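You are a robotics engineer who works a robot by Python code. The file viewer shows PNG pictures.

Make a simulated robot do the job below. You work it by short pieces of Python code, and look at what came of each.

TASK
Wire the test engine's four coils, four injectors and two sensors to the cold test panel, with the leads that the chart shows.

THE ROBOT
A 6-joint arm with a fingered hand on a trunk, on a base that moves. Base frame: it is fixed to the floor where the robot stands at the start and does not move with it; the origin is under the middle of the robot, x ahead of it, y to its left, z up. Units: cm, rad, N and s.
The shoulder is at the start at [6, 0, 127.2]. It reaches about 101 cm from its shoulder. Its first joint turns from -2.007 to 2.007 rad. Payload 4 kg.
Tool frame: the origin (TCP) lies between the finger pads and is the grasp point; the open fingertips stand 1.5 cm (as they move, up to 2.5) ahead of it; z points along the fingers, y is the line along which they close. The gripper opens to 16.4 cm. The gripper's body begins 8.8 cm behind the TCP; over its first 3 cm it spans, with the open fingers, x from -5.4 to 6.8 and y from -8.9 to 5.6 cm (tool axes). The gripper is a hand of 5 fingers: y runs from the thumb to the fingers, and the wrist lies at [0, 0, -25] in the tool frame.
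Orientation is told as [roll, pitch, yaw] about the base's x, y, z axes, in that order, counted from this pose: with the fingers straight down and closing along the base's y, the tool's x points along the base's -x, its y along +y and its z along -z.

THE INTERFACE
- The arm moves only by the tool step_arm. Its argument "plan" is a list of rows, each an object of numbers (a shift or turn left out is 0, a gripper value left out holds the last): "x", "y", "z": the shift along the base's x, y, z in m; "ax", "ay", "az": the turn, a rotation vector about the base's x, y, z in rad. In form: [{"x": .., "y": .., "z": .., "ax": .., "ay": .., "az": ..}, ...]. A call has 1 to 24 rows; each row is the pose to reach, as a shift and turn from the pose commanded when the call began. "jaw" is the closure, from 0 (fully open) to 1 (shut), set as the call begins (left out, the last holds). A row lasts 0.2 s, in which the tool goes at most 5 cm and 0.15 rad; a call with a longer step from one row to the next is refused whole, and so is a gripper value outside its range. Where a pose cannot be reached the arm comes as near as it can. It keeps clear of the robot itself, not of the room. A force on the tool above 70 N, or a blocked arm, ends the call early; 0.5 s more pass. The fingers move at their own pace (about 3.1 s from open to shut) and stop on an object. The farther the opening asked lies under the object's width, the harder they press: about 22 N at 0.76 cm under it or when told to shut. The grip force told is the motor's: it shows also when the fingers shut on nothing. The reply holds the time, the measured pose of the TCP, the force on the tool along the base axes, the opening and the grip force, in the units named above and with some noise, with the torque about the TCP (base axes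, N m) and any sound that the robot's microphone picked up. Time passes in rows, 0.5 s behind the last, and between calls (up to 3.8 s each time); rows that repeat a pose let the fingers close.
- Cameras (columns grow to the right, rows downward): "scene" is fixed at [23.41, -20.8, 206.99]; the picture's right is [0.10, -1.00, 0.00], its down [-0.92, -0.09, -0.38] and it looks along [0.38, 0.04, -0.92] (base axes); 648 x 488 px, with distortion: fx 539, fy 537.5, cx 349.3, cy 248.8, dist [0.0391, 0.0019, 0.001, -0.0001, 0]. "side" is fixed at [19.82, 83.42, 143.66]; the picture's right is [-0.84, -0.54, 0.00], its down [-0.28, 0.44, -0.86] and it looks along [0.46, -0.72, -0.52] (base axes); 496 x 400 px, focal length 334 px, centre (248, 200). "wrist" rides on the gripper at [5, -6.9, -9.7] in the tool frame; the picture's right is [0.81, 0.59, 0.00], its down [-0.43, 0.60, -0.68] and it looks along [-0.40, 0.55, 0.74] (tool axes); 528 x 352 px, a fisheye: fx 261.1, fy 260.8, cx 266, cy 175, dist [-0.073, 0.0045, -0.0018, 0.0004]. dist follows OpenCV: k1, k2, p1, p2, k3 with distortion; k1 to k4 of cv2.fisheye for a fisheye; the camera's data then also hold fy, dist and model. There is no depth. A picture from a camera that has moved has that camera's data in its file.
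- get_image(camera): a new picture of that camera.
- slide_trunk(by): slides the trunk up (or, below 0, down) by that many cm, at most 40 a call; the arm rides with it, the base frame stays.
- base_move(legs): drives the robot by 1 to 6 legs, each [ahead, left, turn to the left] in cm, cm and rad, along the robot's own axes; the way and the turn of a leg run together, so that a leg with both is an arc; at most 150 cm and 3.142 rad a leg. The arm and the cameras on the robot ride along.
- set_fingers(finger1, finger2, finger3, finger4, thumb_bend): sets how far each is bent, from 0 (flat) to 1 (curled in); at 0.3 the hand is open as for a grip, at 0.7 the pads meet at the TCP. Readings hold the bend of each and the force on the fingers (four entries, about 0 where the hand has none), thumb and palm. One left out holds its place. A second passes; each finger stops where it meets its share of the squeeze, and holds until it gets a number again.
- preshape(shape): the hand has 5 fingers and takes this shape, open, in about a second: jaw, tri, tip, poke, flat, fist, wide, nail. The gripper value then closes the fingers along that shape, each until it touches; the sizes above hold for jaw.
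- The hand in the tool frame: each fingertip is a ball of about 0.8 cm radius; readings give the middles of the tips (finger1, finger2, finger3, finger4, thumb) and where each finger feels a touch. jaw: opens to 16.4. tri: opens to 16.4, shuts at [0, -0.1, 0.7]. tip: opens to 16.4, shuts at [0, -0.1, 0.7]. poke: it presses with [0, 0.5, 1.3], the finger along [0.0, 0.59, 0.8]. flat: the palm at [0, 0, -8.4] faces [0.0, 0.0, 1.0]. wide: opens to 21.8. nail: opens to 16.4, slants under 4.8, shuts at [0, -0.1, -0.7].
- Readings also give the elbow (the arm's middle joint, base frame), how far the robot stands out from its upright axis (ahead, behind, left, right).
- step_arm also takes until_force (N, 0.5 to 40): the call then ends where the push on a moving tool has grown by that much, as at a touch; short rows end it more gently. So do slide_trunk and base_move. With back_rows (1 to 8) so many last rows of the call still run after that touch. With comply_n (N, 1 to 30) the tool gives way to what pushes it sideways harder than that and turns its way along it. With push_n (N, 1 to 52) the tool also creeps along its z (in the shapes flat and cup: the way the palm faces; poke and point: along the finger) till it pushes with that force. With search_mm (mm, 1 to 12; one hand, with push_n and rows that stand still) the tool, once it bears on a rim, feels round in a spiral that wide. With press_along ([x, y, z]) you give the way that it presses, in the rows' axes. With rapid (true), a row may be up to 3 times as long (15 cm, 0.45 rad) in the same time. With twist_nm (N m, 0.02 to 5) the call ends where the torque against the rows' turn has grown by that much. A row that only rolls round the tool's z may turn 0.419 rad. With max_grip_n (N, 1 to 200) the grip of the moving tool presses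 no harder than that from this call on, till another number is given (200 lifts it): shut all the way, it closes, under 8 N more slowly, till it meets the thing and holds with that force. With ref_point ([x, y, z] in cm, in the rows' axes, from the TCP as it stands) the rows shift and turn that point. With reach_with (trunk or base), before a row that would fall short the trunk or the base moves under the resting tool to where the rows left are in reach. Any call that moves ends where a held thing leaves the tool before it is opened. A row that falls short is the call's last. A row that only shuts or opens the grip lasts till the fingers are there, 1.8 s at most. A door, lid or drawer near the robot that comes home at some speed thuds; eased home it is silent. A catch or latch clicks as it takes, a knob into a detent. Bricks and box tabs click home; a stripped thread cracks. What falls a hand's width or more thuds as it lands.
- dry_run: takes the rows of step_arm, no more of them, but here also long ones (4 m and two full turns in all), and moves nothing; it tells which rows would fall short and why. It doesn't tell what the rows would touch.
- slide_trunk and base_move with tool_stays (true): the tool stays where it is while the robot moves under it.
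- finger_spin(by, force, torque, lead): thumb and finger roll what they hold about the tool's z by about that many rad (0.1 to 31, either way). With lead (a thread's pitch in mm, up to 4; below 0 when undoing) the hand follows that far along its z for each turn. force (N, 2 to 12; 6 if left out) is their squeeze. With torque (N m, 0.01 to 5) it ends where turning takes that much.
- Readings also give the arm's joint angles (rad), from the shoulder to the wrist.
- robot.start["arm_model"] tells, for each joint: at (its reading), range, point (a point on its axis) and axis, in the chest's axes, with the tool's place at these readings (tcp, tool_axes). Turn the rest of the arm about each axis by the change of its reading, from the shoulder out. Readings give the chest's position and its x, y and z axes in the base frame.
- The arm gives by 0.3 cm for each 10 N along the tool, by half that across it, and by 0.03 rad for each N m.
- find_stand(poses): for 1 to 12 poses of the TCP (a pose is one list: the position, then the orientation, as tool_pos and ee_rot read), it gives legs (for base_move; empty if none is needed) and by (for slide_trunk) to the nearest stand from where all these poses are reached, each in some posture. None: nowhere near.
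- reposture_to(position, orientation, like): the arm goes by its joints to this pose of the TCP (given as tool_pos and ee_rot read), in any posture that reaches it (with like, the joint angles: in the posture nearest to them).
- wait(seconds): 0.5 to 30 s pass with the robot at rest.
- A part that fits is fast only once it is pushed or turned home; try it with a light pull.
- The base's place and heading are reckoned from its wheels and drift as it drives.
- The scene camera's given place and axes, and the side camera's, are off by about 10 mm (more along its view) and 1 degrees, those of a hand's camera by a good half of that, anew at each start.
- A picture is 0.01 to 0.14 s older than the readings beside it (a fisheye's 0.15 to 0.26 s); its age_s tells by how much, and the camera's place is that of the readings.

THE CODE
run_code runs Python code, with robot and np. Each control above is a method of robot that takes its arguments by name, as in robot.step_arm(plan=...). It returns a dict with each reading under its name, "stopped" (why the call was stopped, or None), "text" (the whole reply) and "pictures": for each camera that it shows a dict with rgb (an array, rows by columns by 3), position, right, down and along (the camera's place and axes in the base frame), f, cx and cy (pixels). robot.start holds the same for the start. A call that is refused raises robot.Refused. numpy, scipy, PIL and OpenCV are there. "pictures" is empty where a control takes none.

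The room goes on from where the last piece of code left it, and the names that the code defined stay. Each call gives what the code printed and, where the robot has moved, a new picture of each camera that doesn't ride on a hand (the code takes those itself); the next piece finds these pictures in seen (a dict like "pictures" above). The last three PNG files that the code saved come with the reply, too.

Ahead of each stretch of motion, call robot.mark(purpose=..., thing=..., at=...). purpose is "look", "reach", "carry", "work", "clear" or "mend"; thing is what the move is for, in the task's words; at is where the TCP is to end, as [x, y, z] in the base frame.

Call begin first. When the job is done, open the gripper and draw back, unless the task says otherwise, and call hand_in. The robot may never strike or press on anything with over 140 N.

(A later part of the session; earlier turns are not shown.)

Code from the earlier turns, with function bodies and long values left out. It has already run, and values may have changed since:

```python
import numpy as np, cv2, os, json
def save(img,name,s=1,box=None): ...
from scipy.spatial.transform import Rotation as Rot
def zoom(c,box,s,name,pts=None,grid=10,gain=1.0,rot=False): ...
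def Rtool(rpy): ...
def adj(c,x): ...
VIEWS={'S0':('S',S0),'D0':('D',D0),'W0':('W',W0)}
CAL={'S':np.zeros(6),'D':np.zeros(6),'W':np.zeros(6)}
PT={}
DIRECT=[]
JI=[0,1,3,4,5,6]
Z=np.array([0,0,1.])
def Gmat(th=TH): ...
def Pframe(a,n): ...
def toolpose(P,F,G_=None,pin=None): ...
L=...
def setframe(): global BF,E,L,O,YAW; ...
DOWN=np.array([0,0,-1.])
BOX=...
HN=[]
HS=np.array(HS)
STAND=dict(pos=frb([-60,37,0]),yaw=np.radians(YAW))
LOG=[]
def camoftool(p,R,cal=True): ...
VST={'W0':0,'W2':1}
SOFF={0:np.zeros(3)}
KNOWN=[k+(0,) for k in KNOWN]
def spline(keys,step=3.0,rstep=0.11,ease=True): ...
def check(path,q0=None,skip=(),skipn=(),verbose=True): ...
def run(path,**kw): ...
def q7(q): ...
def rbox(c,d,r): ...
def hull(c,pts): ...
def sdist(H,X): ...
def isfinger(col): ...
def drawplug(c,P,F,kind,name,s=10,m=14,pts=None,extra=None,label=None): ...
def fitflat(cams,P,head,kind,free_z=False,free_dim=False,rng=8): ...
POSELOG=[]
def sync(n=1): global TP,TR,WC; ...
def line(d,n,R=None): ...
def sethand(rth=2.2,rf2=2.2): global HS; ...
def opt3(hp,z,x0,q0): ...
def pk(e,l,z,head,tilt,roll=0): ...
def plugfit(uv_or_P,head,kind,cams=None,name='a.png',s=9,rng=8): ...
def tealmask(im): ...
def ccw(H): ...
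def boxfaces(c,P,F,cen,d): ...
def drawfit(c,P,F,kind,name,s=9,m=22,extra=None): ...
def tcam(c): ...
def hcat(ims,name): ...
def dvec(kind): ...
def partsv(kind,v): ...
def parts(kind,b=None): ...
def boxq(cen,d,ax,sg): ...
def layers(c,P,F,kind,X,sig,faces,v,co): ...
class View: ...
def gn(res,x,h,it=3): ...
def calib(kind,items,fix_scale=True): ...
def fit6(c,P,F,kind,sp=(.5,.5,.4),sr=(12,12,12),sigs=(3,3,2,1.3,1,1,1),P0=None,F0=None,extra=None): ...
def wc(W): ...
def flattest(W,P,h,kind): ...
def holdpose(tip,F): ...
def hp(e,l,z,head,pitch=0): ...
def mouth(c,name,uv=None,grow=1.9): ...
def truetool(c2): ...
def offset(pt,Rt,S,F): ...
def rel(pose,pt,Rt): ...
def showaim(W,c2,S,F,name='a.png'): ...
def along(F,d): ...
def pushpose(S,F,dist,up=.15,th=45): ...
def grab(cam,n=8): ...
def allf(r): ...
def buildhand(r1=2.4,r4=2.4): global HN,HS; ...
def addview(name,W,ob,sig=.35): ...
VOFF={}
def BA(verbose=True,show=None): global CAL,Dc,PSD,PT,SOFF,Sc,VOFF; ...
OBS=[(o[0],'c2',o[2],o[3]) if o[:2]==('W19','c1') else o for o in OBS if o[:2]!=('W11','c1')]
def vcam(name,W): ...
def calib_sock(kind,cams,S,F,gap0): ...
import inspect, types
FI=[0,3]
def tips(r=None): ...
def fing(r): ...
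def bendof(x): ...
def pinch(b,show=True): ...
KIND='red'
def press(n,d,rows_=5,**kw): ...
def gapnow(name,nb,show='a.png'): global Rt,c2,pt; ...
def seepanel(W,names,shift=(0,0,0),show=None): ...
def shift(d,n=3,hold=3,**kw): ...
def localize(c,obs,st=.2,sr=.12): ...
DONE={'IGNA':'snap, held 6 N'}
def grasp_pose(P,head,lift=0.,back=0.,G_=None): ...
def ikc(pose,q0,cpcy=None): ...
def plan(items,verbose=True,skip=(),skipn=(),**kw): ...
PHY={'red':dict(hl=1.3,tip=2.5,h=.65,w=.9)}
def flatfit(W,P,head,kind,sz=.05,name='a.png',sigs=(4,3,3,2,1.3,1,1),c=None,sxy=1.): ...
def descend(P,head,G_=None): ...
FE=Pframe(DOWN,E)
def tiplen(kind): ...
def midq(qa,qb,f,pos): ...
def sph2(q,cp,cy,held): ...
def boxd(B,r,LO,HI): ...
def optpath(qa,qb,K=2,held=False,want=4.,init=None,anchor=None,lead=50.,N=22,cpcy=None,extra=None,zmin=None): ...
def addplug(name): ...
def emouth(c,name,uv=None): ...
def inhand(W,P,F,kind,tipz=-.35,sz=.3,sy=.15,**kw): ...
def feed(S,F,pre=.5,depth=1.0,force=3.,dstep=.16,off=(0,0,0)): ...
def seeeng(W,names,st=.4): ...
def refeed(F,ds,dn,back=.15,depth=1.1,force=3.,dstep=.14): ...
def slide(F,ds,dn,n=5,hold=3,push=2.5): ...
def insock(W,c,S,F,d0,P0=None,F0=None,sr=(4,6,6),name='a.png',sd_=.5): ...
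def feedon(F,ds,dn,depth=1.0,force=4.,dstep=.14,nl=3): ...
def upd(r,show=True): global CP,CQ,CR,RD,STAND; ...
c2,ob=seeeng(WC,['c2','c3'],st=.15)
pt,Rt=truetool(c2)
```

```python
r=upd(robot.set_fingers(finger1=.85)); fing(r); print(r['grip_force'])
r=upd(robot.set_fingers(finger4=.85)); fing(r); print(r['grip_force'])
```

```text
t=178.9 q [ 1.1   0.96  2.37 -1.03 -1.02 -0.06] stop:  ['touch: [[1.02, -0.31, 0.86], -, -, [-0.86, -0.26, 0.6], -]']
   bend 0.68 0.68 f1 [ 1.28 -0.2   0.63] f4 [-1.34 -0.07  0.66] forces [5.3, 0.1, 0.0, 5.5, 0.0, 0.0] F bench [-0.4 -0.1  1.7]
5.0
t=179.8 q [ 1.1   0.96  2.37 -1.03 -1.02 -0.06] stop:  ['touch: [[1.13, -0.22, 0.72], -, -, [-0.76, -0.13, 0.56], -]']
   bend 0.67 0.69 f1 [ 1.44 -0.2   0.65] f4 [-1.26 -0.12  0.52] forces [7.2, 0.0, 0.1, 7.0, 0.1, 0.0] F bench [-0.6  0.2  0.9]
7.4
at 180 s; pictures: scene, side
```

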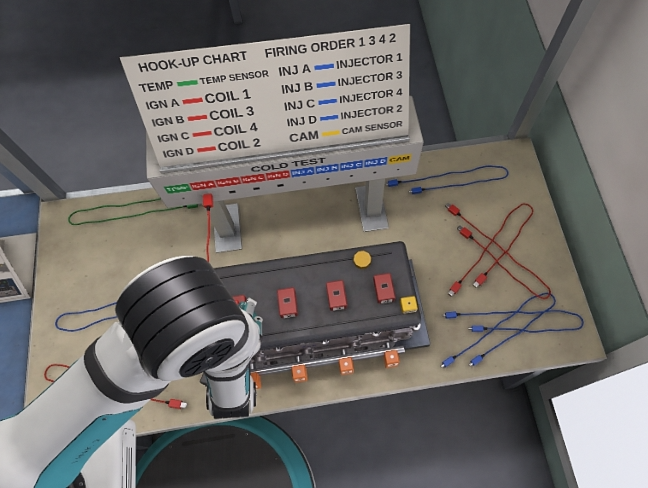

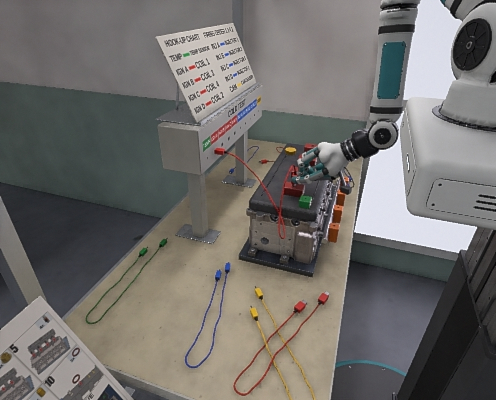

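```python
r=pinch(.9); r=pinch(.9); print(r['grip_force'])
```

```text
t=180.8 q [ 1.1   0.96  2.37 -1.03 -1.02 -0.06] stop:  ['touch: [[1.2, -0.25, 0.67], -, -, [-0.8, -0.02, 0.51], -]']
   bend 0.67 0.69 f1 [ 1.4  -0.21  0.57] f4 [-1.18  0.03  0.5 ] forces [8.1, 0.0, 0.0, 8.0, 0.0, 0.0] F bench [-0.1 -0.   0.3]
t=181.7 q [ 1.1   0.96  2.37 -1.03 -1.02 -0.06] stop:  ['touch: [[1.21, -0.12, 0.71], -, -, [-0.67, -0.08, 0.54], -]']
   bend 0.67 0.7 f1 [ 1.43 -0.19  0.74] f4 [-1.11  0.02  0.48] forces [8.2, 0.0, 0.0, 8.0, 0.1, 0.1] F bench [-0.   0.1  0.5]
8.1
at 182 s; pictures: scene, side
```

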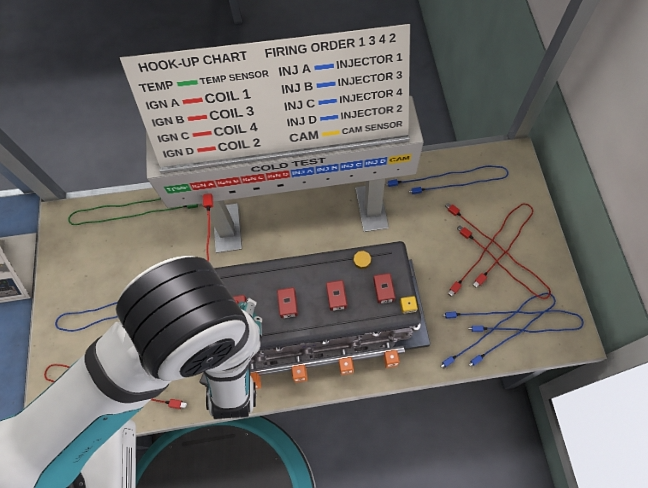

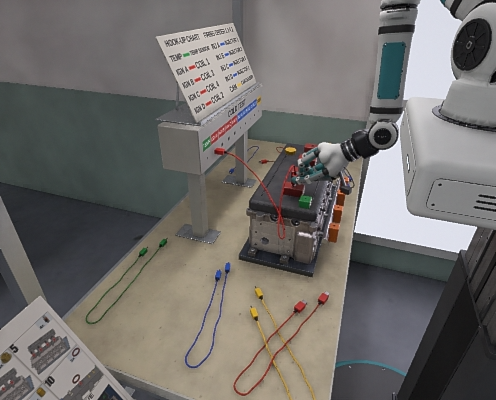

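```python
r=shift(DOWN*.85,4,2)
c2,ob=seeeng(WC,['c2','c3'],st=.15); pt,Rt=truetool(c2); Pq,Fq,dep=insock(WC,c2,PT['c1'],FE,.4)
D_=grab('side',12); zoom(D_,(275,160,315,205),20,'b.png',None,grid=5)
```

```text
t=182.9 q [ 1.1   0.99  2.35 -1.03 -1.03 -0.07] stop:  ['touch: [[1.24, 0.12, 0.6], -, -, [-0.72, 0.19, 0.49], -]']
   bend 0.68 0.71 f1 [1.41 0.06 0.61] f4 [-1.14  0.36  0.41] forces [9.3, 0.1, 0.1, 8.8, 0.0, 0.0] F bench [-0.9  0.7  7.2]
   bench [-24.51  15.09  98.95]
view shift (bench) [ 0.47  0.4  -0.2 ] rot [-0.11 -0.1  -0.04] sd [0.08 0.05 0.14] res {'c2': [0.2, -0.2]}
depth -0.08 centre [-2.57  0.23  0.05] angles [-1.1  1.2 -4.9] cost 27 tips from socket [[-2.08, 1.68, -0.32], [-2.14, -0.89, -0.4]]
at 183 s; pictures: scene, side, a.png, b.png
```

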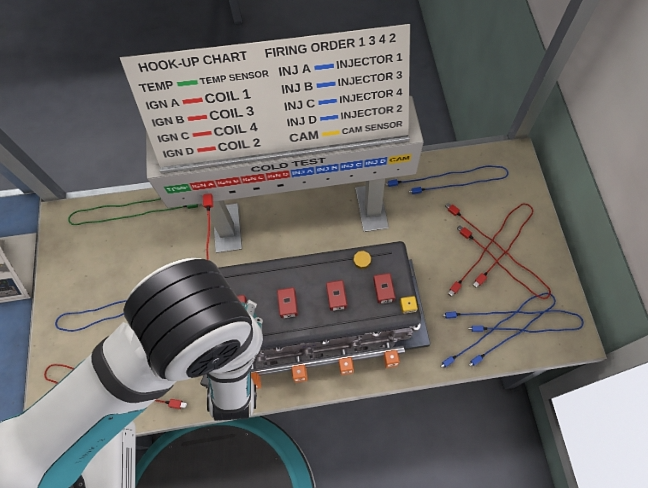

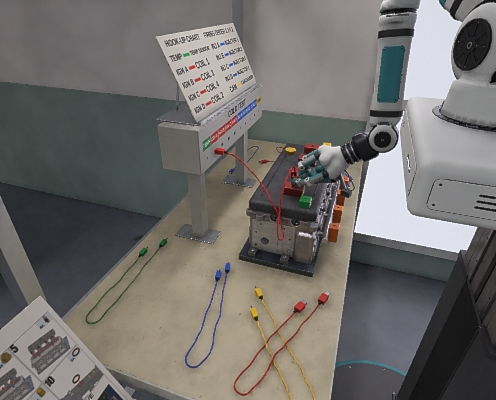

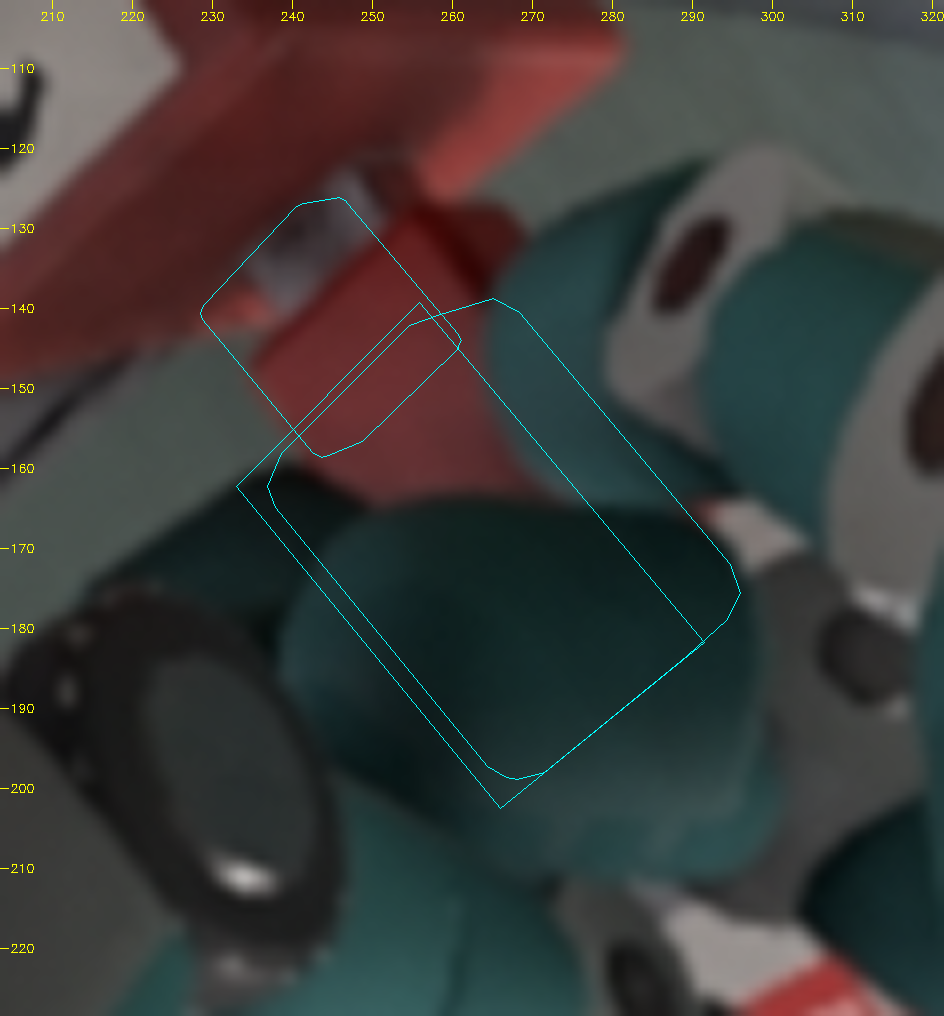

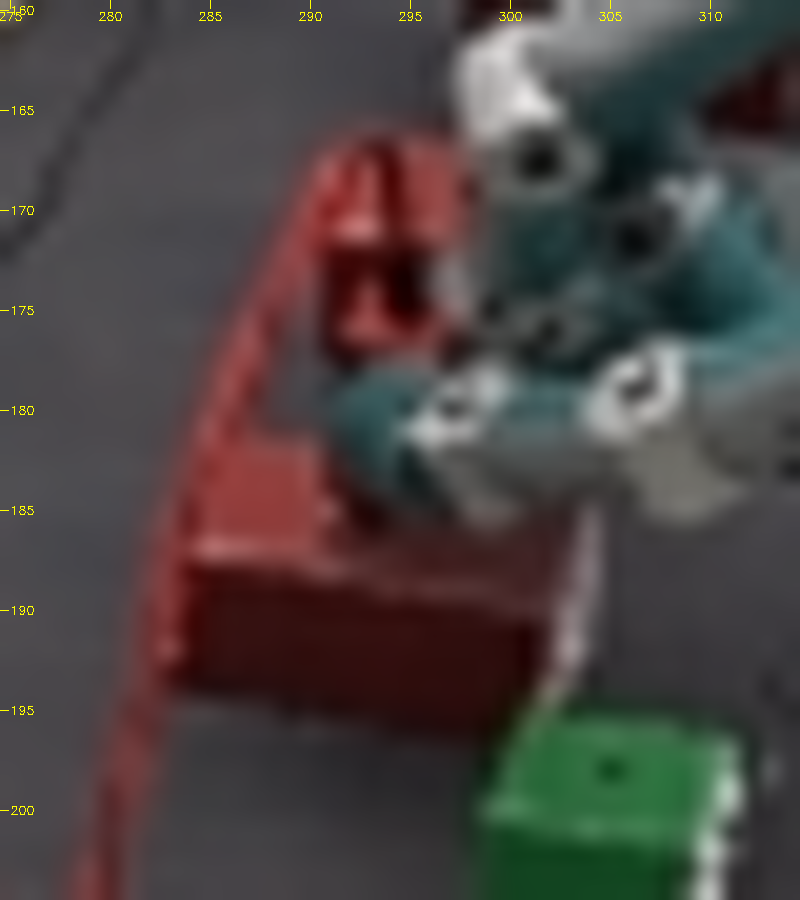

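```python
Wm=WC; r=shift(DOWN*.6,3,2)
hcat([zoom(Wm,(210,100,300,190),8,None,None,gain=1.7),zoom(WC,(210,100,300,190),8,None,None,gain=1.7)],'a.png')
```

```text
t=184.0 q [ 1.1   1.01  2.34 -1.02 -1.03 -0.08] stop:  ['touch: [[1.19, -0.17, 0.54], -, -, [-0.6, 0.16, 0.75], -]']
   bend 0.68 0.71 f1 [ 1.42 -0.08  0.61] f4 [-1.11  0.43  0.38] forces [8.4, 0.0, 0.0, 9.0, 0.0, 0.0] F bench [-1.  -0.   4.3]
   bench [-24.47  15.22  98.03]
at 184 s; pictures: scene, side, a.png
```

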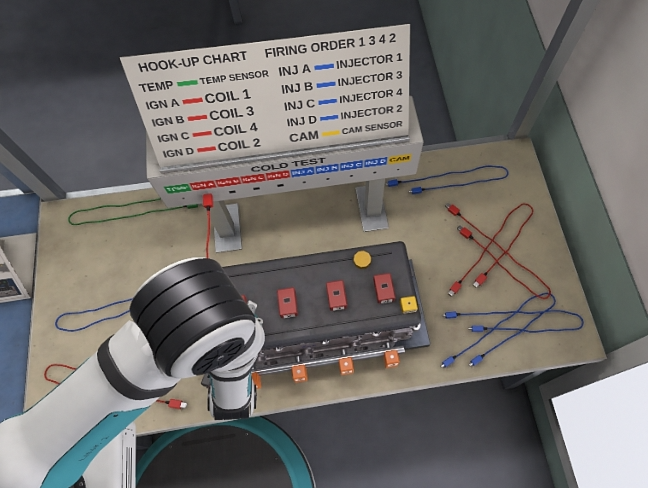

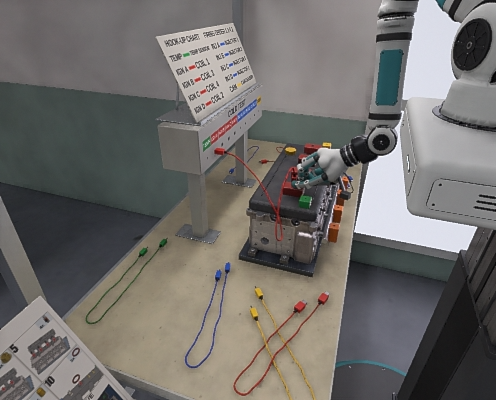

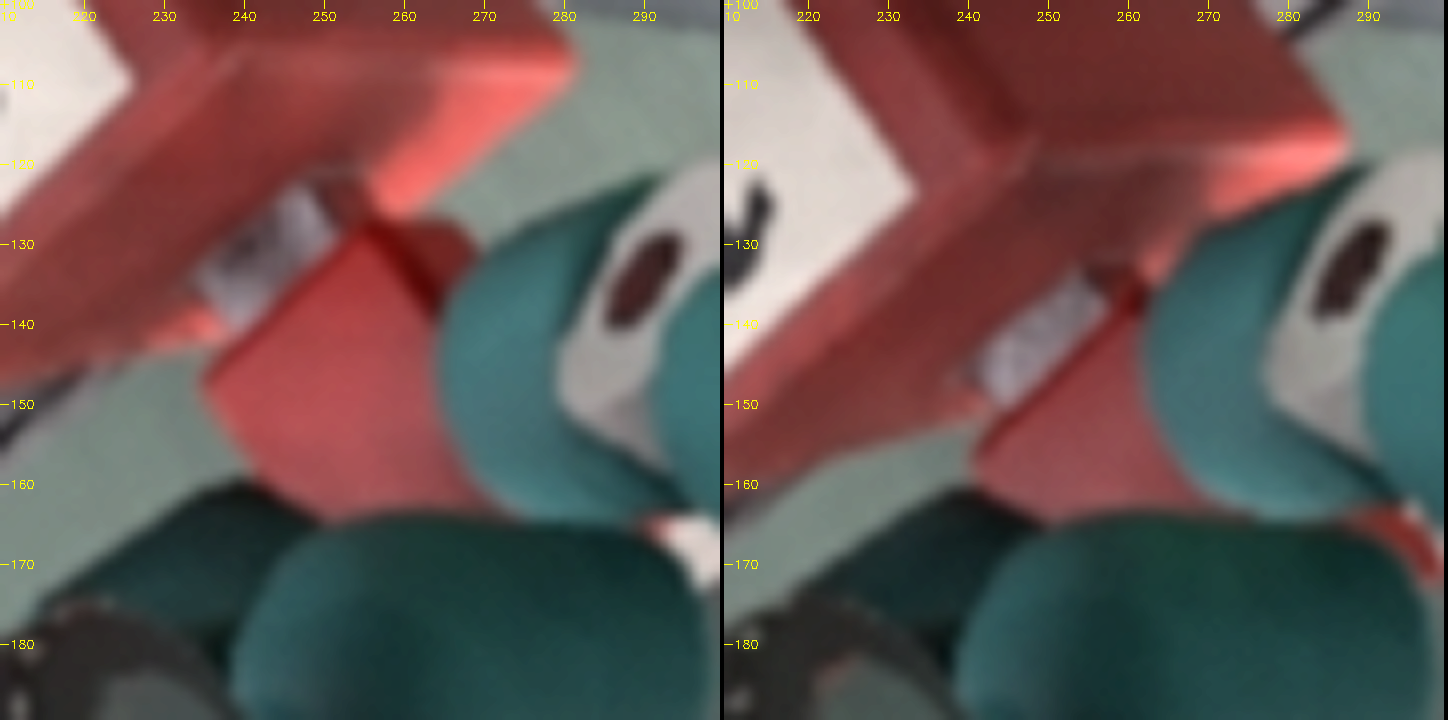

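```python
import copy
BAK=copy.deepcopy((CAL,PT,SOFF,VOFF,OBS,VIEWS,VST)); BAKF=(O.copy(),E.copy(),L.copy(),YAW)
e_=[p for p in POSELOG if abs(p[0]-164.8)<.06][-1]
addview('W30',camoftool(e_[1],e_[2],cal=False),{'c1':(203.34,74.61),'c2':(124.03,169.01),'c3':(91.68,219.09),'TEMP':(385.21,120.47)},.3)
OBS=[o for o in OBS if not(o[0]=='W19' and o[1]=='c2')]
src=inspect.getsource(BA).replace("        dirs=[]\n","        dirs=[]\n        r.append([(cal['W'][2]-WAL[0])/WAL[1]])\n")
exec(src,globals()); BASRC=src
WAL=(0,100.); BA()
WAL=(-.62,.03); BA()
```

```text
S0 rms 0.15 [] 
S0 known [[-0.2, -1.9], [0.1, 2.1], [-1.0, 0.3], [-0.7, 0.8], [-0.5, -0.7], [-0.4, -0.5]]
D0 rms 0.22 [] 
D0 known [[-0.4, 0.6], [-0.2, 0.7], [0.9, 0.6], [0.5, 0.5], [-0.6, -0.8]]
W0 rms 0.2 [] (array([-0.05,  0.12,  0.06]), array([ 0.05, -0.04,  0.01]))
W0 known [[-1.0, 4.1], [-0.5, 4.0], [1.9, -1.0]]
W2 rms 0.25 [] (array([-0.07,  0.08, -0.05]), array([ 0.03, -0.05, -0.07]))
W3 rms 0.17 [] (array([ 0.07, -0.  ,  0.02]), array([-0.  ,  0.  ,  0.04]))
W4 rms 0.22 [] (array([ 0.07, -0.09,  0.02]), array([-0.03,  0.01,  0.01]))
W7 rms 0.37 [] (array([-0.06, -0.04,  0.07]), array([-0.  , -0.05,  0.02]))
W19 rms 0.72 [('r2b', [-1.4, 0.1])] (array([ 0.04, -0.05, -0.09]), array([-0.06,  0.35, -0.56]))
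W11 rms 0.13 [] (array([0.03, 0.03, 0.1 ]), array([0.06, 0.01, 0.07]))
W15 rms 0.11 [] (array([0.03, 0.13, 0.05]), array([-0.04, -0.06,  0.11]))
W18 rms 0.11 [] (array([-0.05,  0.2 , -0.01]), array([-0.02, -0.01,  0.08]))
W30 rms 0.08 [] (array([ 0.07, -0.01, -0.08]), array([-0.04, -0.05, -0.03]))
S [ 0.77 -0.32  0.65] [-0.26 -0.3  -0.59] sd [0.24 0.25 0.23] [0.12 0.11 0.11]
D [-0.07 -0.28  0.06] [0.65 0.13 0.62] sd [0.25 0.18 0.17] [0.1  0.14 0.09]
W [ 0.54  0.08 -0.32] [ 0.2   0.18 -0.66] sd [0.05 0.05 0.06] [0.09 0.09 0.09]
stands {0: [0.0281, 0.2269, -0.0003]} yaw 13.72
TEMP [ 75.4   18.07 105.01] [0.05 0.05 0.06] [  0.    23.15 105.01]
CAM [ 86.38 -26.9  105.01] [0.11 0.11 0.06] [  0.   -23.15 105.01]
c1 [54.78  4.93 96.54] [0.06 0.05 0.06] [-23.14  15.27  96.54]
c4 [ 62.32 -25.93  96.54] [0.1  0.09 0.06] [-23.14 -16.51  96.54]
i1 [41.97  1.8  85.42] [0.07 0.07 0.08] [-36.33  15.27  85.42]
i4 [ 49.51 -29.06  85.42] [0.11 0.1  0.08] [-36.32 -16.5   85.42]
temp [49.09  9.03 96.14] [0.06 0.07 0.08] [-27.7   20.6   96.14]
cam [ 58.94 -31.38  96.14] [0.12 0.1  0.08] [-27.72 -20.99  96.14]
ebl [64.26 19.47 74.32] [0.09 0.09 0.07] [-10.49  27.15  74.32]
S0 rms 0.15 [] 
S0 known [[-0.3, -2.2], [0.2, 2.3], [-1.3, 0.2], [-0.5, 0.8], [-0.2, -0.8], [-0.0, -0.5]]
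D0 rms 0.23 [] 
D0 known [[-0.6, 0.9], [-0.3, 1.0], [0.8, 0.9], [0.3, 0.8], [-1.1, -0.1]]
W0 rms 0.2 [] (array([-0.  ,  0.15,  0.02]), array([ 0.06, -0.03,  0.02]))
W0 known [[-3.8, 5.2], [1.3, 5.4], [1.6, -2.6]]
W2 rms 0.25 [] (array([-0.08,  0.11, -0.05]), array([ 0.03, -0.05, -0.07]))
W3 rms 0.17 [] (array([ 0.01,  0.01, -0.07]), array([0.  , 0.  , 0.03]))
W4 rms 0.17 [] (array([ 0.04, -0.1 , -0.02]), array([-0.03,  0.01,  0.  ]))
W7 rms 0.39 [] (array([-0.04, -0.03,  0.03]), array([-0.01, -0.03,  0.02]))
W19 rms 0.75 [('r2b', [-1.5, 0.0])] (array([ 0.05, -0.01, -0.12]), array([-0.08,  0.39, -0.48]))
W11 rms 0.1 [] (array([ 0.02, -0.03,  0.05]), array([ 0.05, -0.02,  0.05]))
W15 rms 0.11 [] (array([0.06, 0.09, 0.02]), array([-0.05, -0.06,  0.12]))
W18 rms 0.12 [] (array([-0.02,  0.17, -0.05]), array([-0.03, -0.01,  0.08]))
W30 rms 0.1 [] (array([ 0.15, -0.08, -0.04]), array([-0.01, -0.07, -0.03]))
S [ 0.78 -0.2   0.14] [-0.31 -0.35 -0.64] sd [0.24 0.25 0.2 ] [0.12 0.11 0.11]
D [-0.05 -0.29 -0.23] [0.61 0.11 0.55] sd [0.25 0.18 0.16] [0.1  0.14 0.09]
W [ 0.58  0.14 -0.56] [ 0.22  0.23 -0.69] sd [0.05 0.05 0.03] [0.09 0.09 0.09]
stands {0: [-0.1129, 0.1154, -0.0001]} yaw 13.66
TEMP [ 75.38  18.08 105.16] [0.05 0.05 0.05] [  0.    23.23 105.16]
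CAM [ 86.36 -27.06 105.16] [0.11 0.1  0.05] [  0.   -23.23 105.16]
c1 [54.7   4.91 96.63] [0.05 0.05 0.06] [-23.21  15.32  96.63]
c4 [ 62.24 -26.07  96.63] [0.1  0.09 0.06] [-23.2  -16.56  96.63]
i1 [41.85  1.79 85.46] [0.07 0.07 0.08] [-36.43  15.32  85.46]
i4 [ 49.4  -29.18  85.46] [0.11 0.1  0.08] [-36.42 -16.56  85.46]
temp [49.    9.03 96.22] [0.06 0.07 0.08] [-27.78  20.67  96.22]
cam [ 58.84 -31.53  96.22] [0.12 0.1  0.08] [-27.79 -21.07  96.22]
ebl [64.22 19.46 74.36] [0.09 0.09 0.06] [-10.52  27.2   74.36]
at 184 s; pictures: none, as the robot has not moved
```

```python
KNOWN0=copy.deepcopy(KNOWN)
KNOWN=[(k[0],k[1]-Z*.3 if k[4]==0 else k[1],k[2],k[3]*1.3,k[4]) for k in KNOWN0]
DIRECT=[('ebl',np.array([0,0,74.12]),np.array([1000,1000,.12]),1)]
OBS=[o for o in OBS if not(o[0]=='W19' and o[1] in('r2a','r2b'))]
WAL=(0,100.); BA()
```

```text
S0 rms 0.15 [] 
S0 known [[-0.5, -1.7], [0.0, 2.4], [-1.3, 0.6], [-0.9, 0.8], [-0.7, -0.7], [-0.6, -0.5]]
D0 rms 0.23 [] 
D0 known [[-0.5, 1.0], [-0.3, 1.2], [0.8, 1.1], [0.4, 0.9], [-0.5, -1.3]]
W0 rms 0.2 [] (array([-0.05,  0.12,  0.05]), array([ 0.04, -0.03,  0.01]))
W0 known [[-1.6, 4.0], [2.0, 3.1], [2.2, -2.8]]
W2 rms 0.25 [] (array([-0.06,  0.07, -0.03]), array([ 0.03, -0.01, -0.09]))
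W3 rms 0.13 [] (array([0.1 , 0.05, 0.  ]), array([0.02, 0.04, 0.02]))
W4 rms 0.21 [] (array([ 0.1 , -0.05, -0.01]), array([-0.02,  0.03,  0.  ]))
W7 rms 0.34 [] (array([-0.05,  0.01,  0.04]), array([ 0.01, -0.03,  0.02]))
W19 rms 0.83 [('TEMP', [-0.6, -1.1]), ('IGNB', [0.5, 0.9])] (array([-0.  , -0.11, -0.06]), array([-0.04,  0.05, -0.16]))
W11 rms 0.14 [] (array([0.01, 0.  , 0.09]), array([0.04, 0.05, 0.04]))
W15 rms 0.09 [] (array([0.01, 0.08, 0.02]), array([-0.03, -0.04,  0.1 ]))
W18 rms 0.09 [] (array([-0.07,  0.15, -0.04]), array([-0.01,  0.  ,  0.07]))
W30 rms 0.08 [] (array([ 0.03, -0.01, -0.11]), array([-0.04, -0.02, -0.05]))
S [ 0.82 -0.3   0.68] [-0.27 -0.3  -0.58] sd [0.24 0.26 0.25] [0.12 0.11 0.12]
D [-0.05 -0.15  0.09] [0.63 0.16 0.61] sd [0.26 0.19 0.19] [0.1  0.14 0.1 ]
W [ 0.49 -0.03 -0.24] [ 0.25  0.12 -0.62] sd [0.05 0.06 0.07] [0.1 0.1 0.1]
stands {0: [0.0634, 0.1857, -0.0008]} yaw 13.74
TEMP [ 75.45  18.08 104.88] [0.06 0.05 0.07] [ -0.    23.17 104.88]
CAM [ 86.46 -26.94 104.88] [0.11 0.11 0.07] [ -0.   -23.17 104.88]
c1 [54.83  4.92 96.39] [0.06 0.05 0.07] [-23.16  15.29  96.39]
c4 [ 62.39 -25.98  96.39] [0.1  0.1  0.07] [-23.16 -16.52  96.39]
i1 [42.    1.79 85.25] [0.08 0.08 0.09] [-36.36  15.3   85.25]
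i4 [ 49.57 -29.1   85.25] [0.12 0.11 0.09] [-36.35 -16.51  85.25]
temp [49.13  9.02 95.99] [0.07 0.07 0.09] [-27.72  20.63  95.99]
cam [ 59.   -31.43  95.98] [0.13 0.11 0.09] [-27.75 -21.01  95.98]
ebl [64.31 19.47 74.15] [0.09 0.1  0.08] [-10.5   27.17  74.15]
at 184 s; pictures: none, as the robot has not moved
```

```python
KNOWN=KNOWN0; DIRECT=[('ebl',np.array([0,0,74.35]),np.array([1000,1000,.08]),1)]; BA(verbose=False); print(CAL['W'][:3],YAW,PT['c1'])
TIPOFF=np.array([0,0,.3]); ZT=74.10; PIN=np.array([0,-.45,1.0]); PINR=np.array([0,-.42,.97])
FP=Pframe(E,DOWN); FE=Pframe(DOWN,E)
def tips(r=None): return np.array((r or RD)['fingertips'])[FI]+TIPOFF
_bh=buildhand
def buildhand(r1=2.4,r4=2.4):
    _bh(r1,r4)
    for i,n in enumerate(HN):
        if n[0]=='f' and n[1] in '1234': HS[i,2]+=.3
BOX['table']=([-42.7,-69,70],[22,69,ZT]); buildhand(2.2,2.2)
sync(); c=wc(WC); pt,Rt=truetool(dict(c,position=c['position']+np.array([.1,0,-.03])@BF))
print(((tips()@Rt.T+pt-PT['c1'])@FE).round(2))
for th in (55,62,70):
    g_=rel(toolpose(PT['c1']+Z*4.25,FE,Gmat(np.radians(th)),PINR),pt,Rt); path=spline([(TP,TR),(TP+Z*2,TR),g_],1.5,.12); check(path)
```

```text
[ 0.53  0.07 -0.32] 13.722467501828447 [54.78  4.93 96.53]
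[[-1.03  1.36 -0.47]
 [-1.28 -1.22 -0.45]]
rows 6 margin 0.13 dq 0.13 q end [ 0.88  0.7   2.43 -0.9  -0.6   0.02] min clear [(0.1, 'c1', 'f4tip', 0), (1.4, 'c1', 'f4tip', 1)] end (3.4, 'c1', 'f1tip', 5)
rows 7 margin 0.14 dq 0.14 q end [ 0.81  0.65  2.4  -0.95 -0.43  0.15] min clear [(0.1, 'c1', 'f4tip', 0), (1.5, 'c1', 'f4tip', 1)] end (3.4, 'c1', 'f1tip', 6)
rows 8 margin 0.14 dq 0.15 q end [ 0.74  0.62  2.35 -1.2  -0.25  0.47] min clear [(0.2, 'c1', 'f4tip', 0), (1.5, 'c1', 'f4tip', 1)] end (3.4, 'c1', 'f1tip', 7)
at 184 s; pictures: none, as the robot has not moved
```

```python
robot.mark(purpose='work',thing='red lead plug in coil 1: move the tips behind it to press home',at=(PT['c1']+Z*5).round(1).tolist())
r=shift(Z*.6,2,0); r=pinch(.635); T0=TP.copy(); sync()
c=wc(WC); pt,Rt=truetool(dict(c,position=c['position']+np.array([.1,0,-.03])@BF))
g_=rel(toolpose(PT['c1']+Z*4.15,FE,Gmat(np.radians(62)),PINR),pt,Rt); path=spline([(TP,TR),(TP+Z*1.8,TR),g_],1.5,.12); r=run(path); fing(r); sync(4)
c2,ob=seeeng(WC,['c2','c3'],st=.15); pt,Rt=truetool(c2); Pq,Fq,dep=insock(WC,c2,PT['c1'],FE,.8); save(WC['rgb'],'b.png',2)
```

```text
t=184.8 q [ 1.1   1.    2.35 -1.02 -1.02 -0.07] stop:  ['touch: [[1.12, -0.3, 0.69], -, -, [-0.78, -0.03, 0.7], -]']
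   bend 0.67 0.7 f1 [ 1.39 -0.47  0.97] f4 [-1.07  0.08  0.78] forces [8.3, 0.1, 0.1, 7.7, 0.0, 0.0] F bench [ 0.9  1.6 -2.2]
   bench [-24.26  15.05  98.4 ]
t=186.0 q [ 1.1   1.    2.35 -1.03 -1.02 -0.07] stop:  
   bend 0.63 0.63 f1 [ 2.11 -0.69  1.01] f4 [-2.25 -0.6   1.  ] forces [0.0, 0.1, 0.0, 0.0, 0.1, 0.0] F bench [ 0.4  0.2 -0.5]
t=187.7 q [ 0.82  0.65  2.41 -0.94 -0.43  0.14] stop:  
   err [0.1  0.04 0.04] [-0.17 -0.04 -0.33] bench [-23.22  15.29 101.8 ]
   bend 0.63 0.63 f1 [ 2.11 -0.69  1.01] f4 [-2.25 -0.6   1.  ] forces [0.0, 0.1, 0.0, 0.0, 0.0, 0.0] F bench [-0.2  0.7 -0.3]
view shift (bench) [ 0.02  0.06 -0.14] rot [-0.05  0.02 -0.09] sd [0.08 0.05 0.12] res {'c2': [0.2, 0.2], 'c3': [-0.3, -0.4]}
depth 0.86 centre [-1.64  0.04  0.03] angles [-4.9  1.9 -3.3] cost 23 tips from socket [[-3.9, 2.19, -0.19], [-3.96, -2.17, -0.14]]
at 188 s; pictures: scene, side, a.png, b.png
```

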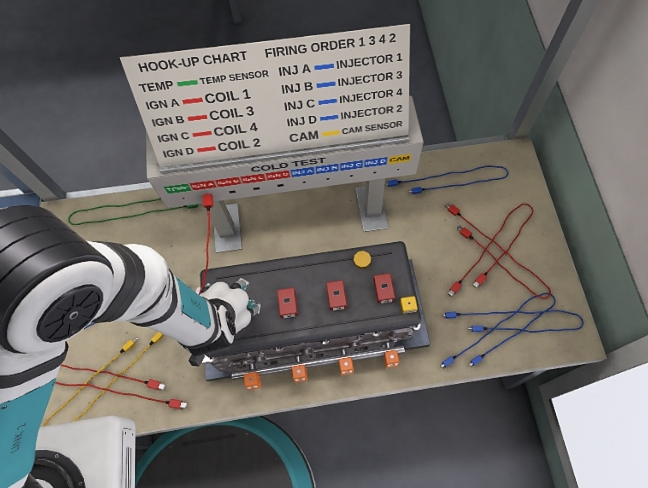

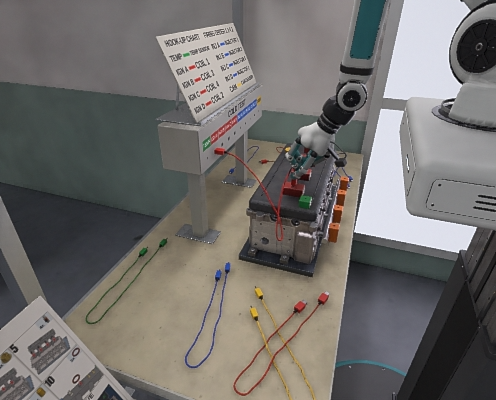

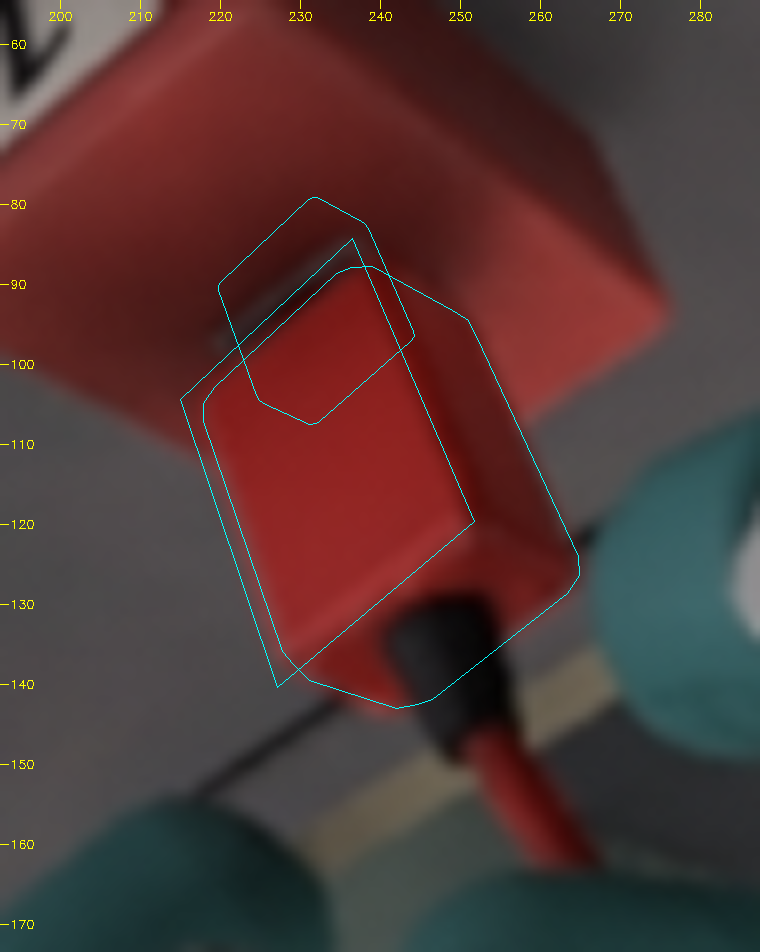

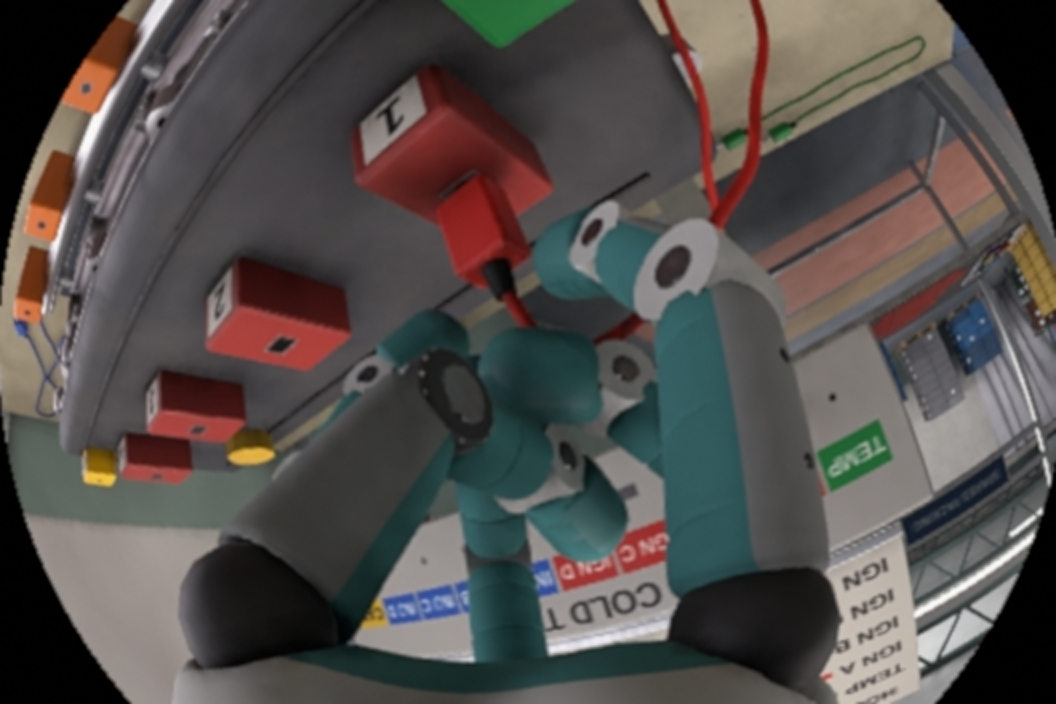

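```python
W31=WC
robot.mark(purpose='work',thing='red lead plug in coil 1: press home',at=(TP-Z*1).round(1).tolist())
r=pinch(.69); r=press(15,DOWN,9); print(np.array(RD['wrist_force'])@BF.T)
c2,ob=seeeng(WC,['c2','c3'],st=.15); pt,Rt=truetool(c2); Pq,Fq,dep=insock(WC,c2,PT['c1'],FE,1.1)
```

```text
t=188.7 q [ 0.82  0.65  2.41 -0.94 -0.43  0.14] stop:  
   bend 0.68 0.69 f1 [ 0.98 -0.3   0.96] f4 [-1.02 -0.34  0.91] forces [0.1, 0.0, 0.1, 0.0, 0.1, 0.0] F bench [-0.   0.2 -0.1]
t=191.1 q [ 0.82  0.69  2.39 -0.9  -0.45  0.1 ] stop:  ['touch: [[0.47, -0.42, 1.33], -, -, [-0.6, -0.45, 1.25], -]', 'heard: snap']
   bend 0.7 0.69 f1 [ 0.88 -0.11  0.84] f4 [-0.97 -0.09  0.93] forces [8.3, 0.0, 0.0, 6.3, 0.0, 0.0] F bench [-0.1  0.6  7.8]
[ 0.19  0.78 12.2 ]
view shift (bench) [-0.01  0.04 -0.08] rot [-0.02 -0.   -0.01] sd [0.07 0.05 0.12] res {'c2': [-0.0, -0.1], 'c3': [0.0, 0.0]}
depth 1.08 centre [-1.41 -0.04  0.04] angles [-2.2  1.7  1.3] cost 14 tips from socket [[-3.25, 0.95, 0.14], [-3.18, -0.9, 0.19]]
at 191 s; pictures: scene, side, a.png
```

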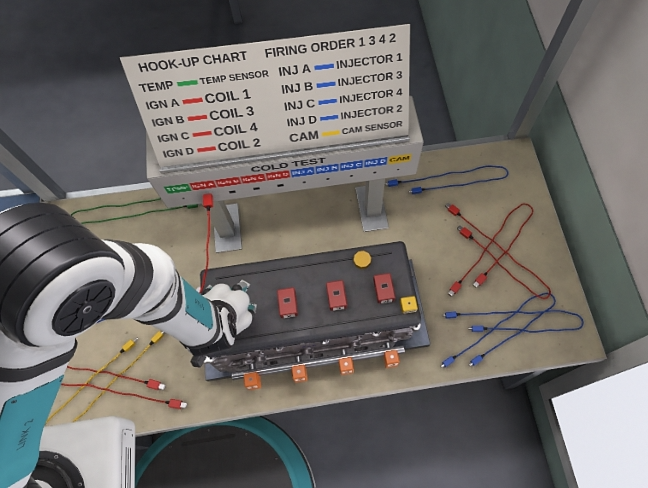

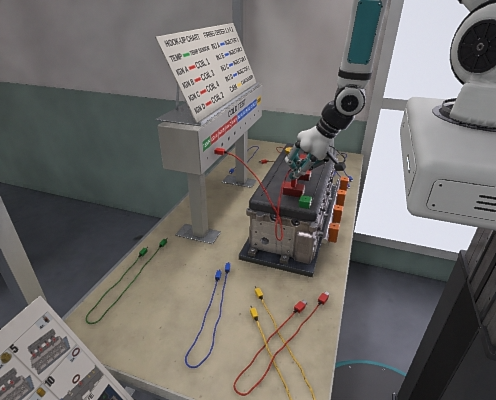

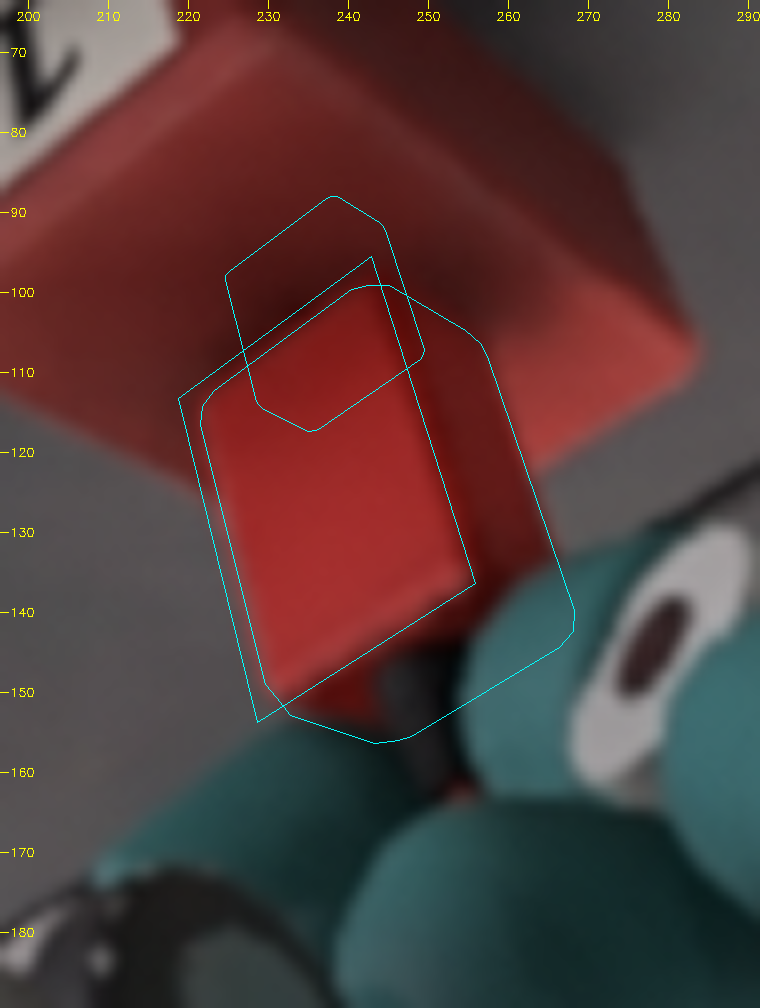

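```python
DONE['c1']='snap'; PHY['red']['tip']=2.65
robot.mark(purpose='work',thing='red lead plug in coil 1: light pull',at=(TP+Z*.8).round(1).tolist())
r=shift(Z*1.3,3,0); r=pinch(.62); sync(); addplug('c1')
S_=grab('scene',8); D_=grab('side',12); Sc_=adj(S_,CAL['S']); Dc_=adj(D_,CAL['D'])
zoom(S_,(20,300,220,440),7,'a.png'); zoom(D_,(220,270,350,400),9,'b.png')
```

```text
t=192.5 q [ 0.81  0.65  2.4  -0.94 -0.43  0.14] stop: stopped in row 3: the held thing left the tool; the commanded pose is now t 
   bend 0.69 0.68 f1 [ 1.02 -0.16  1.01] f4 [-1.16 -0.35  1.01] forces [0.1, 0.0, 0.1, 0.0, 0.0, 0.0] F bench [-0.3  0.9 -0.1]
   bench [-23.28  15.29 101.57]
t=193.7 q [ 0.81  0.65  2.4  -0.94 -0.43  0.14] stop:  
   bend 0.62 0.62 f1 [ 2.29 -0.69  0.96] f4 [-2.24 -0.64  1.  ] forces [0.1, 0.0, 0.0, 0.1, 0.1, 0.1] F bench [-0.1  0.  -0.1]
at 194 s; pictures: scene, side, a.png, b.png
```

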